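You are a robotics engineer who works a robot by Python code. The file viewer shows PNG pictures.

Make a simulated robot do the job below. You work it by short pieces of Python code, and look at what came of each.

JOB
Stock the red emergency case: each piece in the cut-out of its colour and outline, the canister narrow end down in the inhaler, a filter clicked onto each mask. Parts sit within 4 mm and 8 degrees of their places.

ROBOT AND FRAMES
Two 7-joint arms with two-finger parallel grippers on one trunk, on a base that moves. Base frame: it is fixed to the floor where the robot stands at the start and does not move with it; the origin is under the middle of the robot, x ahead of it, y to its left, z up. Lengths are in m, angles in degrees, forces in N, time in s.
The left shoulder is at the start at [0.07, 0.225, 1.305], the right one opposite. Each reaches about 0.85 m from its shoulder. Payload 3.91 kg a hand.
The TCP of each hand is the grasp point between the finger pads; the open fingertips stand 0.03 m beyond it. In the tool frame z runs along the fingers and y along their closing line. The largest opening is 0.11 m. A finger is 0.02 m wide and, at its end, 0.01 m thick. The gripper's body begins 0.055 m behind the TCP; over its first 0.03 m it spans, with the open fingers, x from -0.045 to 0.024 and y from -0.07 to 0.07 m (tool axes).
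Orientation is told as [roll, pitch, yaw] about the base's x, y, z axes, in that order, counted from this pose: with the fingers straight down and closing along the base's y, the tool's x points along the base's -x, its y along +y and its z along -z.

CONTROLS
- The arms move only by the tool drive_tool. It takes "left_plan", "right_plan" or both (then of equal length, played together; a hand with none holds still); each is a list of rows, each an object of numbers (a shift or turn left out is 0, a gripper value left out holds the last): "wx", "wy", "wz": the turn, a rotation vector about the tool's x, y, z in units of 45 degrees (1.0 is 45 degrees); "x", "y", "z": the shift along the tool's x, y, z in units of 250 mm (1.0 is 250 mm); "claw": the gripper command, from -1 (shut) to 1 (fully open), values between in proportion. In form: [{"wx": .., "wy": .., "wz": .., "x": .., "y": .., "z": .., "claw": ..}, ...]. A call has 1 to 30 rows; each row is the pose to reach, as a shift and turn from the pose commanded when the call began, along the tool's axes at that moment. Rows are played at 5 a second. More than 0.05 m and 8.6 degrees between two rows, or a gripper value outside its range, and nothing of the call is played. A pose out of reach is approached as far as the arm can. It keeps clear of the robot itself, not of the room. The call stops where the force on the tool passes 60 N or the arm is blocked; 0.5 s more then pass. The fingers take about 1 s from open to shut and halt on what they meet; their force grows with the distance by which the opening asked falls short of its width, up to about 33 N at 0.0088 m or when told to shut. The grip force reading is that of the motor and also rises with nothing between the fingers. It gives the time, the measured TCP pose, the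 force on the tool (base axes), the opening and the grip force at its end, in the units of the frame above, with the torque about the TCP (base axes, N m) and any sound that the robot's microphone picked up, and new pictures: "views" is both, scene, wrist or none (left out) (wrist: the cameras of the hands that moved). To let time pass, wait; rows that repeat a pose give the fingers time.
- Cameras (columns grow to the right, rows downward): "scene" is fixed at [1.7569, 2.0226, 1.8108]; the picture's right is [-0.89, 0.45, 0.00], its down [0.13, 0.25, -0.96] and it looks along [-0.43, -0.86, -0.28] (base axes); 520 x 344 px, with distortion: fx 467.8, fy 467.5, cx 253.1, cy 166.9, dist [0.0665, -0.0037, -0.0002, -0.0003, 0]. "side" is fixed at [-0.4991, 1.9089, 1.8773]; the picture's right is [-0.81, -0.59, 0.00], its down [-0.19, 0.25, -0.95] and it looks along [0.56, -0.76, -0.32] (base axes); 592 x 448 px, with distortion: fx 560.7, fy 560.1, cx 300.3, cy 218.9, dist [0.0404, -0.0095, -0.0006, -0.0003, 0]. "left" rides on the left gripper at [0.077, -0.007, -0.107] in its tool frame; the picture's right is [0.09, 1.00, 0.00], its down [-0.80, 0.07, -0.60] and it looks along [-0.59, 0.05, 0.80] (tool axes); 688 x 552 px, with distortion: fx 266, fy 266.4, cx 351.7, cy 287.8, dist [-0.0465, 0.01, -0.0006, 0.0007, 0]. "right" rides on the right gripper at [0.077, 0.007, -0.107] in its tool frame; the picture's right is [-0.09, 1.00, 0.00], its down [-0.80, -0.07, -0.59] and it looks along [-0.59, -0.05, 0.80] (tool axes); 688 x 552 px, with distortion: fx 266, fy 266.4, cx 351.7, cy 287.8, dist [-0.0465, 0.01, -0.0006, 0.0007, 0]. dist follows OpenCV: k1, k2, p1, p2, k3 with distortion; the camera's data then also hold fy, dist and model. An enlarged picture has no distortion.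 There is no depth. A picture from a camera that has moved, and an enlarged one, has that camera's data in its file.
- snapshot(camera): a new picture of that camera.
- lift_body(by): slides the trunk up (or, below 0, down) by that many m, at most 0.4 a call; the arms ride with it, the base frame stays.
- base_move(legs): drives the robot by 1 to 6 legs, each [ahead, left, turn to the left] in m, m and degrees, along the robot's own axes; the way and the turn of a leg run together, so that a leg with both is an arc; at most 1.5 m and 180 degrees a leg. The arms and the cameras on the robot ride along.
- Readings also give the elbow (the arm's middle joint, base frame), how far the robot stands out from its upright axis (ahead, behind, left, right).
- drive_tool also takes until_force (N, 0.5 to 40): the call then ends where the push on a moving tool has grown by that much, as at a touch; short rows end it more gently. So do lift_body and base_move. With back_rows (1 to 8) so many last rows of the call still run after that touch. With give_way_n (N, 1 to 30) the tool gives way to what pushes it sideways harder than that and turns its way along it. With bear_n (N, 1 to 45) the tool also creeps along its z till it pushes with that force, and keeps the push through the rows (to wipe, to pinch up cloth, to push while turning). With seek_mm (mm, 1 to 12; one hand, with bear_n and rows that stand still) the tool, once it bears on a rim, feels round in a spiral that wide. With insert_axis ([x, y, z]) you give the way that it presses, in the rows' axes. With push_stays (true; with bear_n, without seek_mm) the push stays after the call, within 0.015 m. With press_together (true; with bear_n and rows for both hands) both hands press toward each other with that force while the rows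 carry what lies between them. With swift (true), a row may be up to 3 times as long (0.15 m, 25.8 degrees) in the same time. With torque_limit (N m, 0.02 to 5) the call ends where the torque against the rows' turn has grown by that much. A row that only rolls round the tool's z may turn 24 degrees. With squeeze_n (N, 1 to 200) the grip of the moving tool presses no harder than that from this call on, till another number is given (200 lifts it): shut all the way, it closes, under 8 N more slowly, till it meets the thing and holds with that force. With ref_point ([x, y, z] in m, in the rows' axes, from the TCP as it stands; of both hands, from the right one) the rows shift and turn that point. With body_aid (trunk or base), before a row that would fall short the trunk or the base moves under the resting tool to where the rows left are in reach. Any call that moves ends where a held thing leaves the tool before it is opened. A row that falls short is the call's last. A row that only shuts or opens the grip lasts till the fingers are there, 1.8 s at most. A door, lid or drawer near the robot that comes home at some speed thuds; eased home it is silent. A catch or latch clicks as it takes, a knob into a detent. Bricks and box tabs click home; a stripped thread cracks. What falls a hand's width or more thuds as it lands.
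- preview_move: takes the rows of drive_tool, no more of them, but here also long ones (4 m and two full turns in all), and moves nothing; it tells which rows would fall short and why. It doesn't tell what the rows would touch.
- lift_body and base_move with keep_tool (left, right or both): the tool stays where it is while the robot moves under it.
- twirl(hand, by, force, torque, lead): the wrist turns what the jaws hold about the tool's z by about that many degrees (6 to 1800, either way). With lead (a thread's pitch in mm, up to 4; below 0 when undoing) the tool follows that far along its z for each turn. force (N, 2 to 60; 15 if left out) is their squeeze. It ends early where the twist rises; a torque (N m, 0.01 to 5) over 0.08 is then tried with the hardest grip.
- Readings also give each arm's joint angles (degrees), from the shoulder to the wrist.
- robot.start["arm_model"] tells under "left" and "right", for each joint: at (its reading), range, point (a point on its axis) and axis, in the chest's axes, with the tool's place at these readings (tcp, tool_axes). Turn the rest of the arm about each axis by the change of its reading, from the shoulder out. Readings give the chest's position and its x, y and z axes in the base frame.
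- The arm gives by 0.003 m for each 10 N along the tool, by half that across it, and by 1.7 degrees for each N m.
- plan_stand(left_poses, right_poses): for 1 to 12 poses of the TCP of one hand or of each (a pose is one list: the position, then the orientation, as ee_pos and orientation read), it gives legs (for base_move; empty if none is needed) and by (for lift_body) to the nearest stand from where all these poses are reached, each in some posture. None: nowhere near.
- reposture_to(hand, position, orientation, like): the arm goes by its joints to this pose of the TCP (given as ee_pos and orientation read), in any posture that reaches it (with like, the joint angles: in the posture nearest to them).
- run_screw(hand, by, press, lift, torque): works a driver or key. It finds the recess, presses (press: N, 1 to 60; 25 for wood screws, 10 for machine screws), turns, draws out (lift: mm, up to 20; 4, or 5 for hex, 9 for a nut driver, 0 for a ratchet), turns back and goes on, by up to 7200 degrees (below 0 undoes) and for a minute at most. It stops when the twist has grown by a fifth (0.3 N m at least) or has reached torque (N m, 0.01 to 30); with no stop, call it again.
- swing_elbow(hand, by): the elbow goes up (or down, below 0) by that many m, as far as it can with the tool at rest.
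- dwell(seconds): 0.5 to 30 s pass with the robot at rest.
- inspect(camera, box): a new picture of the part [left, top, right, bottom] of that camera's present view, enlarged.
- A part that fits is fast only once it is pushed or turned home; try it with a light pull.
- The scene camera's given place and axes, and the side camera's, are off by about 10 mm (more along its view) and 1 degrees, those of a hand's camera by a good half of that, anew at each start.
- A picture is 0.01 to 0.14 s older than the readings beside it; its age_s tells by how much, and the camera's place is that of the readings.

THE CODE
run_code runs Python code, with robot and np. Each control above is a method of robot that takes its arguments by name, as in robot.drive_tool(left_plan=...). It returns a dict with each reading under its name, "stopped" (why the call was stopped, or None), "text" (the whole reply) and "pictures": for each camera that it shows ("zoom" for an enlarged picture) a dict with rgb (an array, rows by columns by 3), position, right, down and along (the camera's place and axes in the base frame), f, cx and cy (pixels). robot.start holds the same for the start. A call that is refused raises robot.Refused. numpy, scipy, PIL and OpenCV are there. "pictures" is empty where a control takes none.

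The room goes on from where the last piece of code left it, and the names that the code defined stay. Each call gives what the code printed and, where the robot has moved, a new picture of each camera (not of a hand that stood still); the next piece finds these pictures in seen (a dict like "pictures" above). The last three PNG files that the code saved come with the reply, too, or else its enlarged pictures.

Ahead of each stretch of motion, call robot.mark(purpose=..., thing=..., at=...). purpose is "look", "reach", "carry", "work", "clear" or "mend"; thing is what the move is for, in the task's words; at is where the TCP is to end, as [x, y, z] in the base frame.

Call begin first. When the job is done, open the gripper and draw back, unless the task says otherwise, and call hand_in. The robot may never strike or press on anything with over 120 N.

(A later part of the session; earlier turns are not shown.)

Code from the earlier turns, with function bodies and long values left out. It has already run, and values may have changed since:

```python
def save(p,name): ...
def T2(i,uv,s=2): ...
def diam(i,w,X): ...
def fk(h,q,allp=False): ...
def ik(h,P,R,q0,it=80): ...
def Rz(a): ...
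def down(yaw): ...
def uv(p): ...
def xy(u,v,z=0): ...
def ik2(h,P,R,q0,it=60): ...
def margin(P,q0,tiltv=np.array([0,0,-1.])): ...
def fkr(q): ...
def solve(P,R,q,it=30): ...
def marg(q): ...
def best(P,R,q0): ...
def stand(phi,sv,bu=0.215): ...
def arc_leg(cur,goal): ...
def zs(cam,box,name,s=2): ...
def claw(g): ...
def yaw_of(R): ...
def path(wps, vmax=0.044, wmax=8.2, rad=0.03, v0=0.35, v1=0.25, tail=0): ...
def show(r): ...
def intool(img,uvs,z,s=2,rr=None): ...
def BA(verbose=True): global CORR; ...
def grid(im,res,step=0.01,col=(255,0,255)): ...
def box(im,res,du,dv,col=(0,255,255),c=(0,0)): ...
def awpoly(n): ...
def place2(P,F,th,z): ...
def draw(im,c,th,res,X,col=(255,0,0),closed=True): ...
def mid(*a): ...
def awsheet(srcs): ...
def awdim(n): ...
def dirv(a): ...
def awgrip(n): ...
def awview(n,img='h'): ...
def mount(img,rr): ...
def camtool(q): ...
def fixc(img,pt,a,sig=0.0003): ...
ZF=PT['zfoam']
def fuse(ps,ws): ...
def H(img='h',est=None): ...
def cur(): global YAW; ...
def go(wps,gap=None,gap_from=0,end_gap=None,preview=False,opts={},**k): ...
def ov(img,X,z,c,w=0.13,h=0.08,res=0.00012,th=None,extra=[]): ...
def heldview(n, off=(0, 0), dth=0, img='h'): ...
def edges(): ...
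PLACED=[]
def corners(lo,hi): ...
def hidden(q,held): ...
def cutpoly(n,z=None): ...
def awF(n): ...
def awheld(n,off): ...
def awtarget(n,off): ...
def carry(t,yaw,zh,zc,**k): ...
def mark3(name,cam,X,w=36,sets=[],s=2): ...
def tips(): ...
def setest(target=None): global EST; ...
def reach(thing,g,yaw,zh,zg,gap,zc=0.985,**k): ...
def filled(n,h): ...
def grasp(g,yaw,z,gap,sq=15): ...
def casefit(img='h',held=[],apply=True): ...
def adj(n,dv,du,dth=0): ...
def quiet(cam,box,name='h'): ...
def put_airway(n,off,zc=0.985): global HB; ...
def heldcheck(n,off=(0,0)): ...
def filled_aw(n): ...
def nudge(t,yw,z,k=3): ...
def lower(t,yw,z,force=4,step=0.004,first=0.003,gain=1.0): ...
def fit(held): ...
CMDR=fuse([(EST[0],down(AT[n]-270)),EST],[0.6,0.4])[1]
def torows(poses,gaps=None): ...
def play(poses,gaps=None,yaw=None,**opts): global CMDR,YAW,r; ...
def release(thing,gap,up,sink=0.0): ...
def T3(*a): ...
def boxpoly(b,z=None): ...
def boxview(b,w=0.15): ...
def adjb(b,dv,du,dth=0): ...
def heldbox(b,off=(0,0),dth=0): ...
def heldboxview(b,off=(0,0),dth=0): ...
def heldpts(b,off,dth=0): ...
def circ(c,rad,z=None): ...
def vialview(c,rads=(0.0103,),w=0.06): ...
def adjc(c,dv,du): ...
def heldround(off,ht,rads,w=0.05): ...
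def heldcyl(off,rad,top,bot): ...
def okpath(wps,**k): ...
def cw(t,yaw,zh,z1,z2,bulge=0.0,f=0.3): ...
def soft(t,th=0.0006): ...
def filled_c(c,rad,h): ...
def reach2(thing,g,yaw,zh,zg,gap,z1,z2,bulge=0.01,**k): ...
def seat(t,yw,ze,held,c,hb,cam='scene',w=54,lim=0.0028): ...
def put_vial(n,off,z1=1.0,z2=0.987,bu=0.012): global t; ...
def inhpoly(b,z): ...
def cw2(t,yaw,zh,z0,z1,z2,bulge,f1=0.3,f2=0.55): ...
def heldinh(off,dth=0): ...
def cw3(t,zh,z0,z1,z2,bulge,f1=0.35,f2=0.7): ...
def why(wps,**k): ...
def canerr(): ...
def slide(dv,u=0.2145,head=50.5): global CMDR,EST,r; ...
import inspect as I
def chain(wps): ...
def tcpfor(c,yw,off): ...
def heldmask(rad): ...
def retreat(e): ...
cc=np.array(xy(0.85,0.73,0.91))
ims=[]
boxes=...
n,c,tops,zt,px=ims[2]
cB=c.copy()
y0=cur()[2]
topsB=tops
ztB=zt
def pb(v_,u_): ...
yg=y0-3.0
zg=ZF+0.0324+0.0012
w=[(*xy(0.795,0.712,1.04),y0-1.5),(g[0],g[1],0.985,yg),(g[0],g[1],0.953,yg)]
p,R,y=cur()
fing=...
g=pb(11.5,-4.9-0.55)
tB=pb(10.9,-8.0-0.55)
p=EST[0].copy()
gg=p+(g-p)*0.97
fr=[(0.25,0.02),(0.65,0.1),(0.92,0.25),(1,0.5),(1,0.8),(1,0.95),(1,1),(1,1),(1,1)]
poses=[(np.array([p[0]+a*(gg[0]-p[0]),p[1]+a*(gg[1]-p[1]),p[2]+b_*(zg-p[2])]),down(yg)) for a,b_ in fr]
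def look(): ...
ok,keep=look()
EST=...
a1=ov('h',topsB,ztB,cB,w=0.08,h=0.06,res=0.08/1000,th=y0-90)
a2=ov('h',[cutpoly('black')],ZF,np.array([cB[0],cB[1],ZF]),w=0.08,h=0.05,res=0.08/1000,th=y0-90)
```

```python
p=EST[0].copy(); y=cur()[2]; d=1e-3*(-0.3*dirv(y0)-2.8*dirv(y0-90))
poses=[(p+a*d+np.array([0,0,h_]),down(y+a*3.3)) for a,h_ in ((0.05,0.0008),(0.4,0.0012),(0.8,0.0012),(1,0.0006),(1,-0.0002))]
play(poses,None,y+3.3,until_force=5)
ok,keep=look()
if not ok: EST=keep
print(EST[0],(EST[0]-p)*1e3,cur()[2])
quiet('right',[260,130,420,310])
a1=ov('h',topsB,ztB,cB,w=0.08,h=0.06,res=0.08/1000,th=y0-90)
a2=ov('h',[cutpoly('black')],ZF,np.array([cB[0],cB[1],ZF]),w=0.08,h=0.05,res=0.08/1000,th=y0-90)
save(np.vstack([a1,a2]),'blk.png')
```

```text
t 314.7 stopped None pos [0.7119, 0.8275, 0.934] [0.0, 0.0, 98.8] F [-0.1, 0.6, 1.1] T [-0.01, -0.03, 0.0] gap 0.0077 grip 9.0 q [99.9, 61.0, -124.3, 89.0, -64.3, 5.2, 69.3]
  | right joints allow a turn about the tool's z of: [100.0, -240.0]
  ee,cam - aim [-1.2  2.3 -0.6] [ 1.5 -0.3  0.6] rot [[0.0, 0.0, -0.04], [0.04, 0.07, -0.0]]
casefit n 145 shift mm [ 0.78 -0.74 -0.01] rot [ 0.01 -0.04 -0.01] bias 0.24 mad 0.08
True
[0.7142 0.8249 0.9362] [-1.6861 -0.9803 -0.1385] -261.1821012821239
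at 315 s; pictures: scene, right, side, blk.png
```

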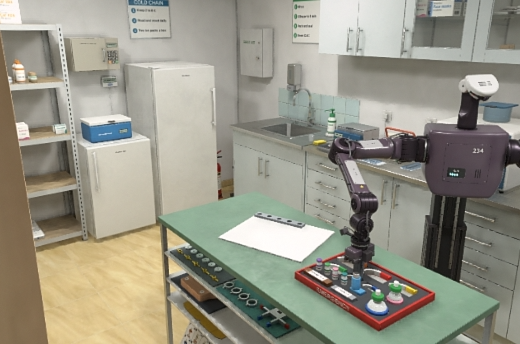

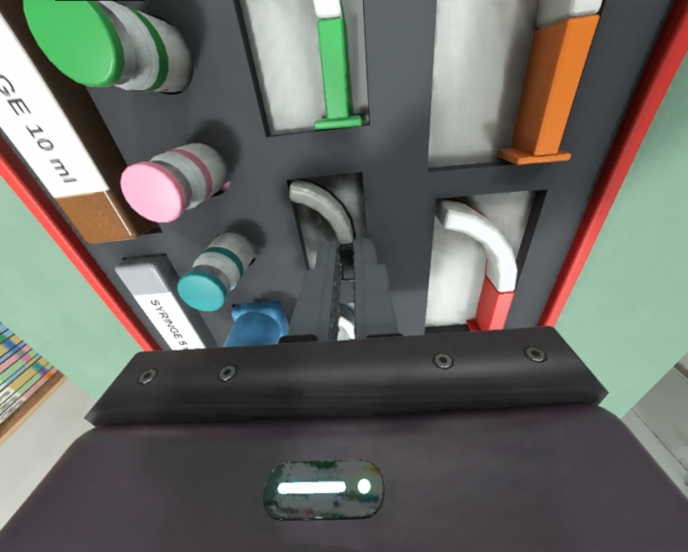

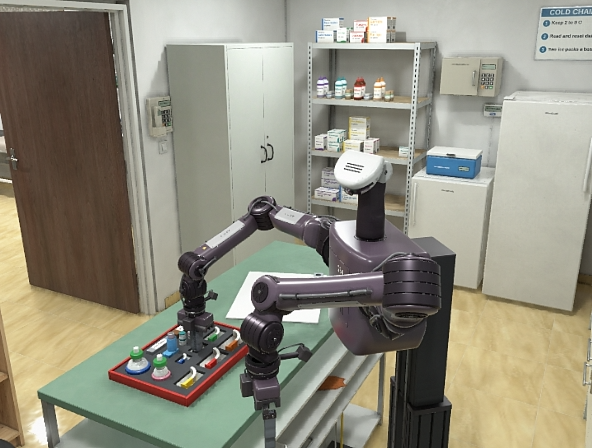

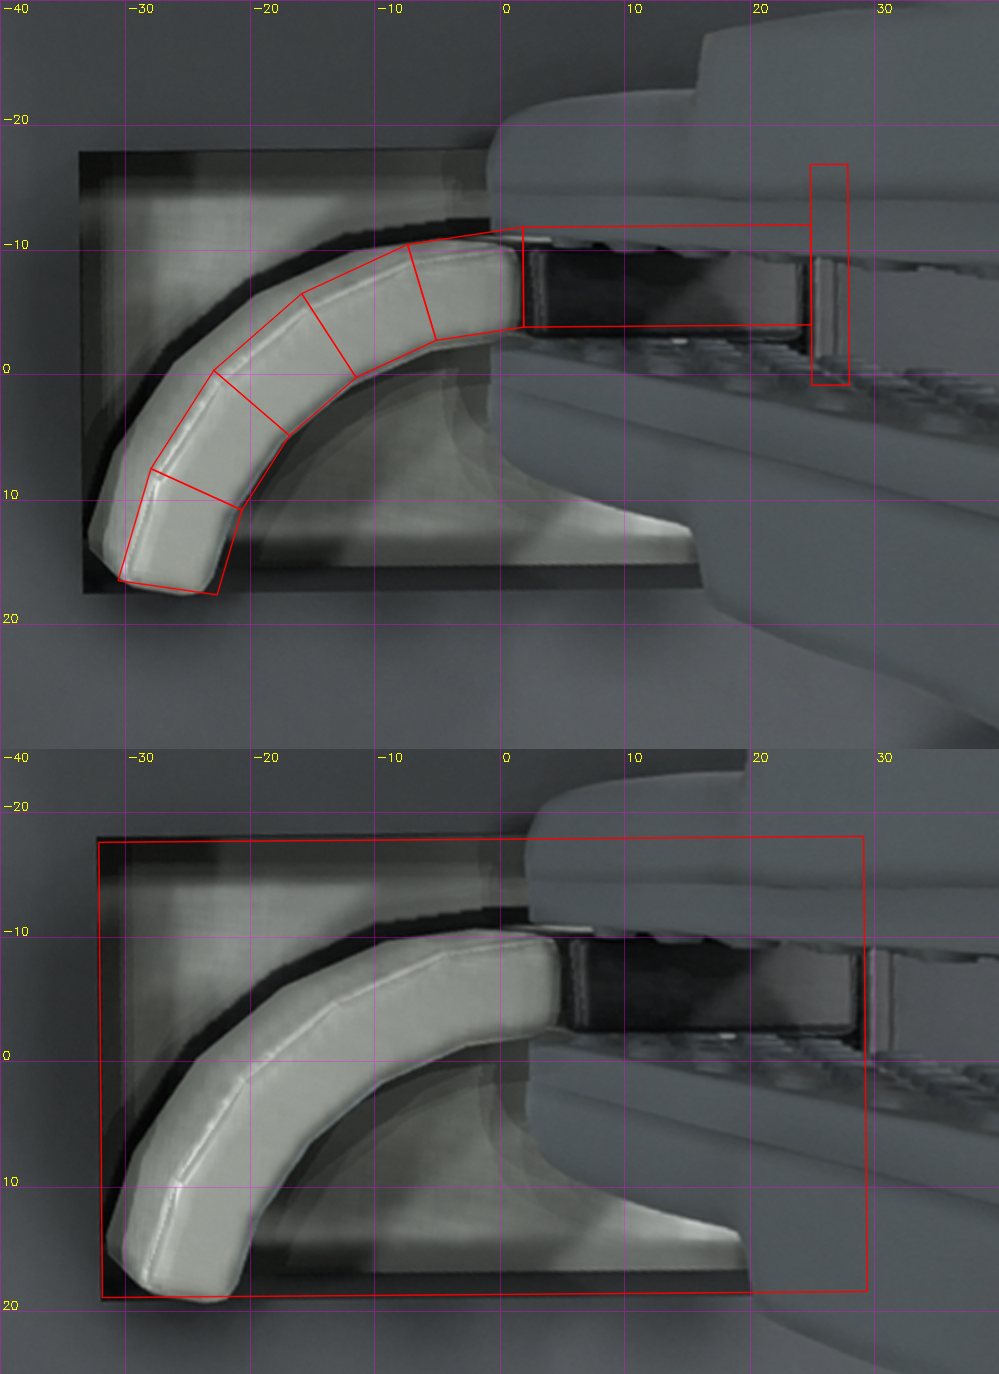

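```python
p,R,y=cur(); R=CMDR
e=np.array(xy(0.76,0.72,1.11))
poses=[(p,R)]*3+[(p+np.array([0,0,a]),R) for a in (0.005,0.018,0.042,0.075)]
a=p+np.array([0,0,0.075]); b=np.array([p[0],p[1],e[2]-0.015])
for s in (0.22,0.44,0.64,0.8,0.92,0.98,1.0): poses.append(((1-s)**2*a+2*s*(1-s)*b+s*s*e,R))
gaps=[0.0125,0.018]+[0.018]*5+[0.11]*7
robot.mark(purpose='clear',thing='black airway',at=[float(a) for a in e])
play(poses,gaps,y)
keep=EST
quiet('right',[120,0,440,330]); ok=casefit(held=[])
out=[]
for n,c,tops,zt,px in ims:
    quiet('right',boxes[n]); w_=0.09 if n in('black','blue') else 0.125
    out.append(ov('h',tops,zt,c,w=w_,h=w_*0.55,res=w_/760,th=y0-90))
EST=keep
hmin=min(o.shape[0] for o in out); wmin=min(o.shape[1] for o in out); out=[o[:hmin,:wmin] for o in out]
save(np.vstack([np.hstack(out[0:2]),np.hstack(out[2:4]),np.hstack(out[4:6])]),'chk.png')
mark3('h','scene',cc,w=150); mark3('h2','side',cc,w=170)
```

```text
t 318.5 stopped None pos [0.636, 0.8315, 1.1081] [0.1, 0.0, 98.9] F [0.2, -0.4, 0.0] T [0.01, 0.02, 0.0] gap 0.1099 grip 0.1 q [132.4, 63.6, -128.5, 111.6, -84.0, 16.3, 84.1]
  | right joints allow a turn about the tool's z of: [80.0, -250.0]
  ee,cam - aim [-2.   1.5 -0.4] [-1.5  0.5 -0.7] rot [[-0.02, 0.09, 0.06], [-0.02, 0.02, 0.04]]
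casefit n 354 shift mm [ 0.5  -1.37  0.73] rot [-0.06 -0.03  0.  ] bias 0.19 mad 0.19
at 318 s; pictures: scene, right, side, chk.png, h.png, h2.png
```

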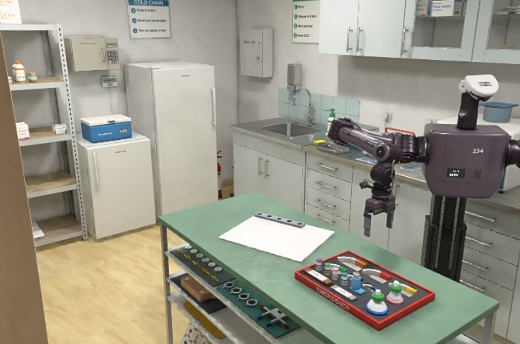

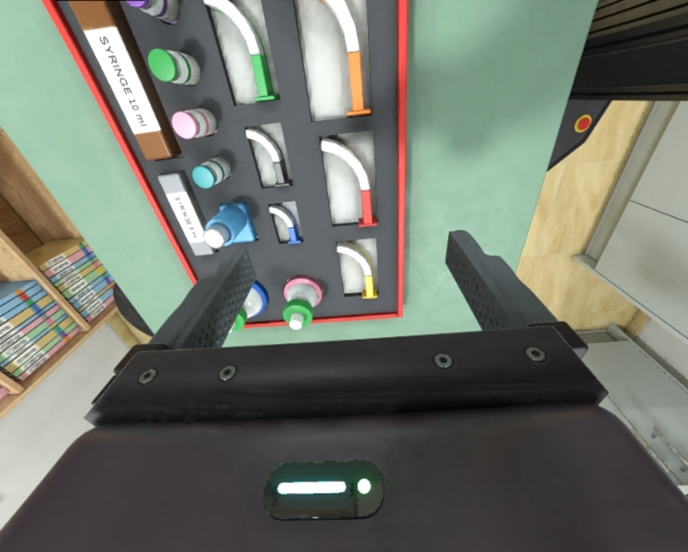

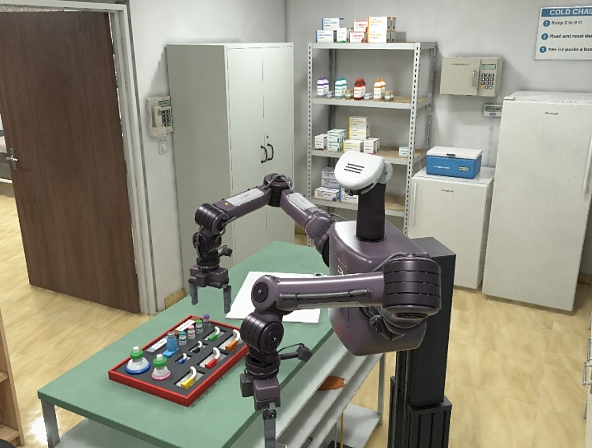

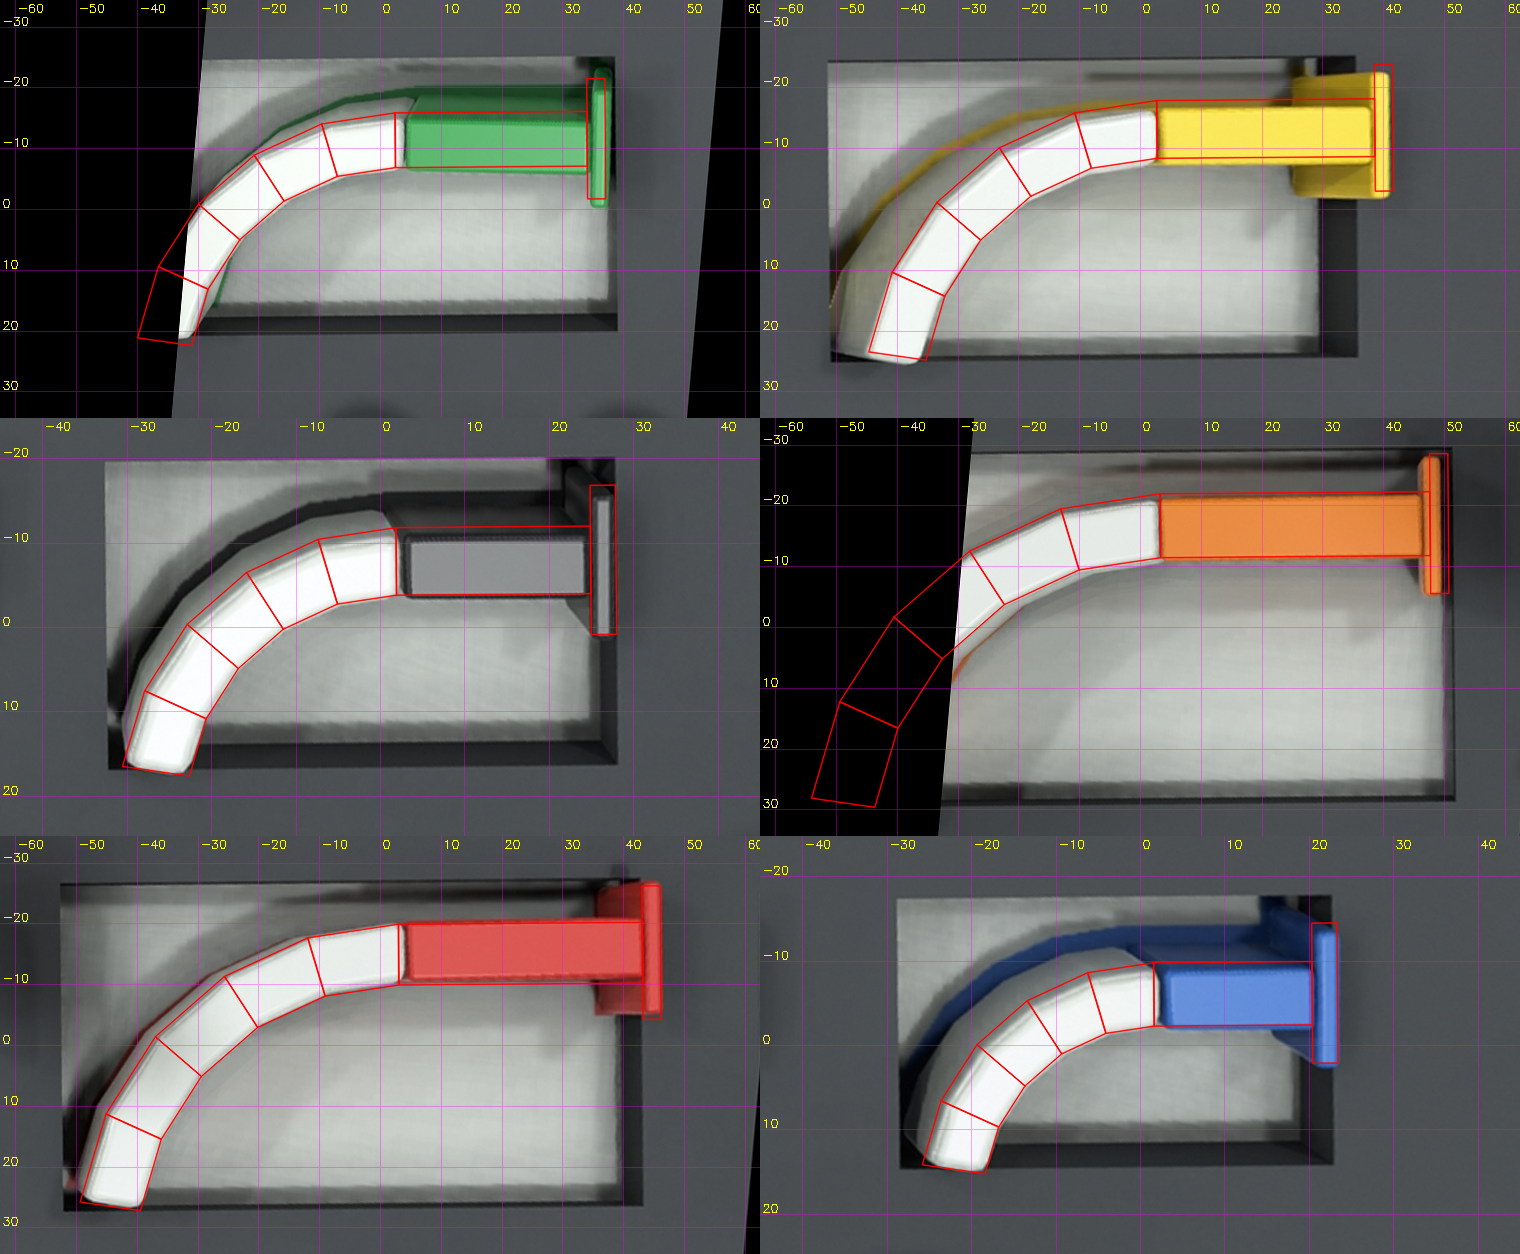

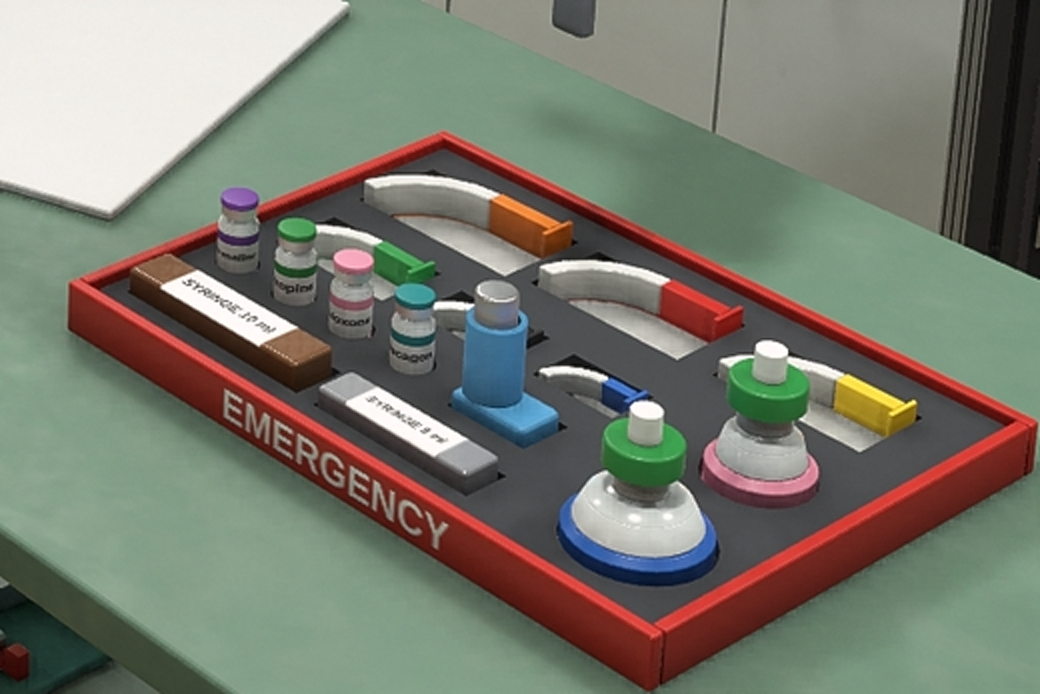

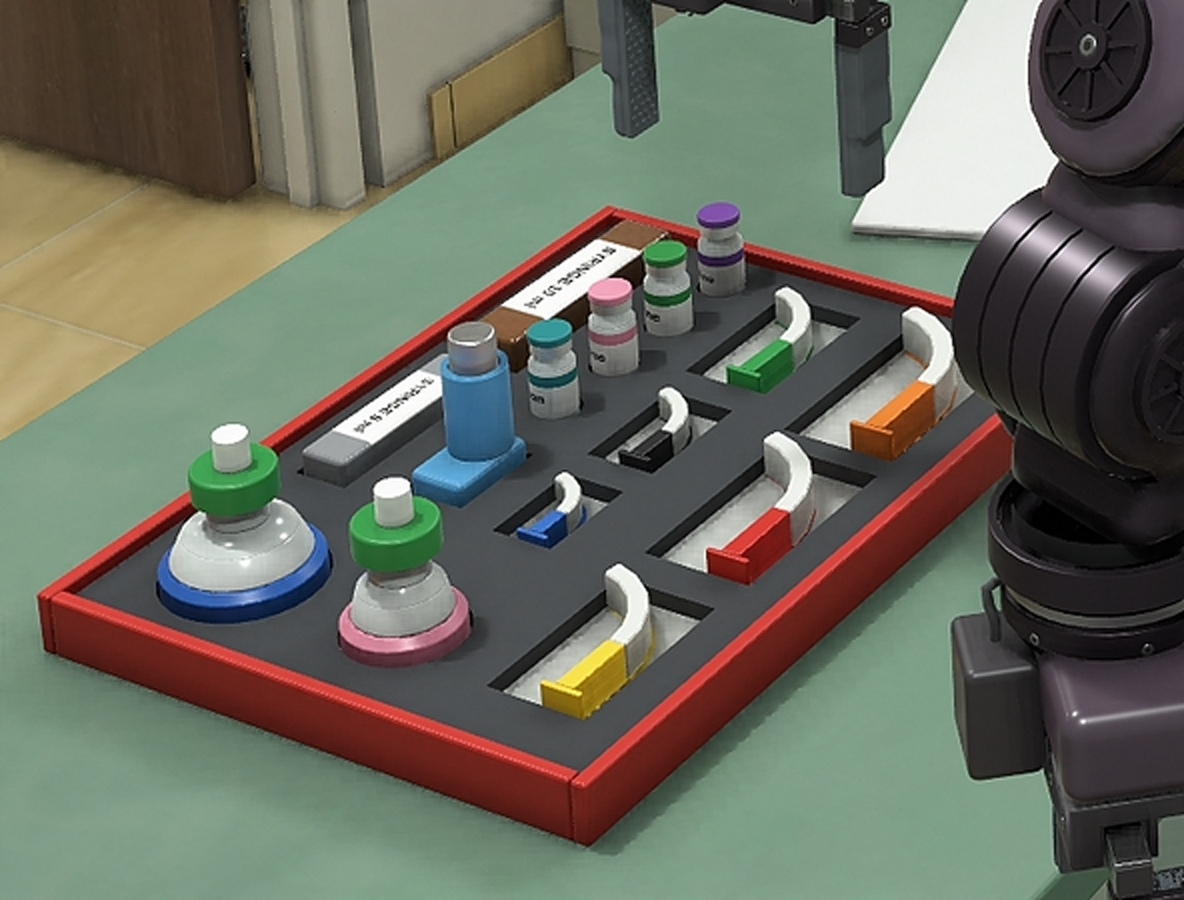

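Request:
hand_in()

```text
Handed in.
```

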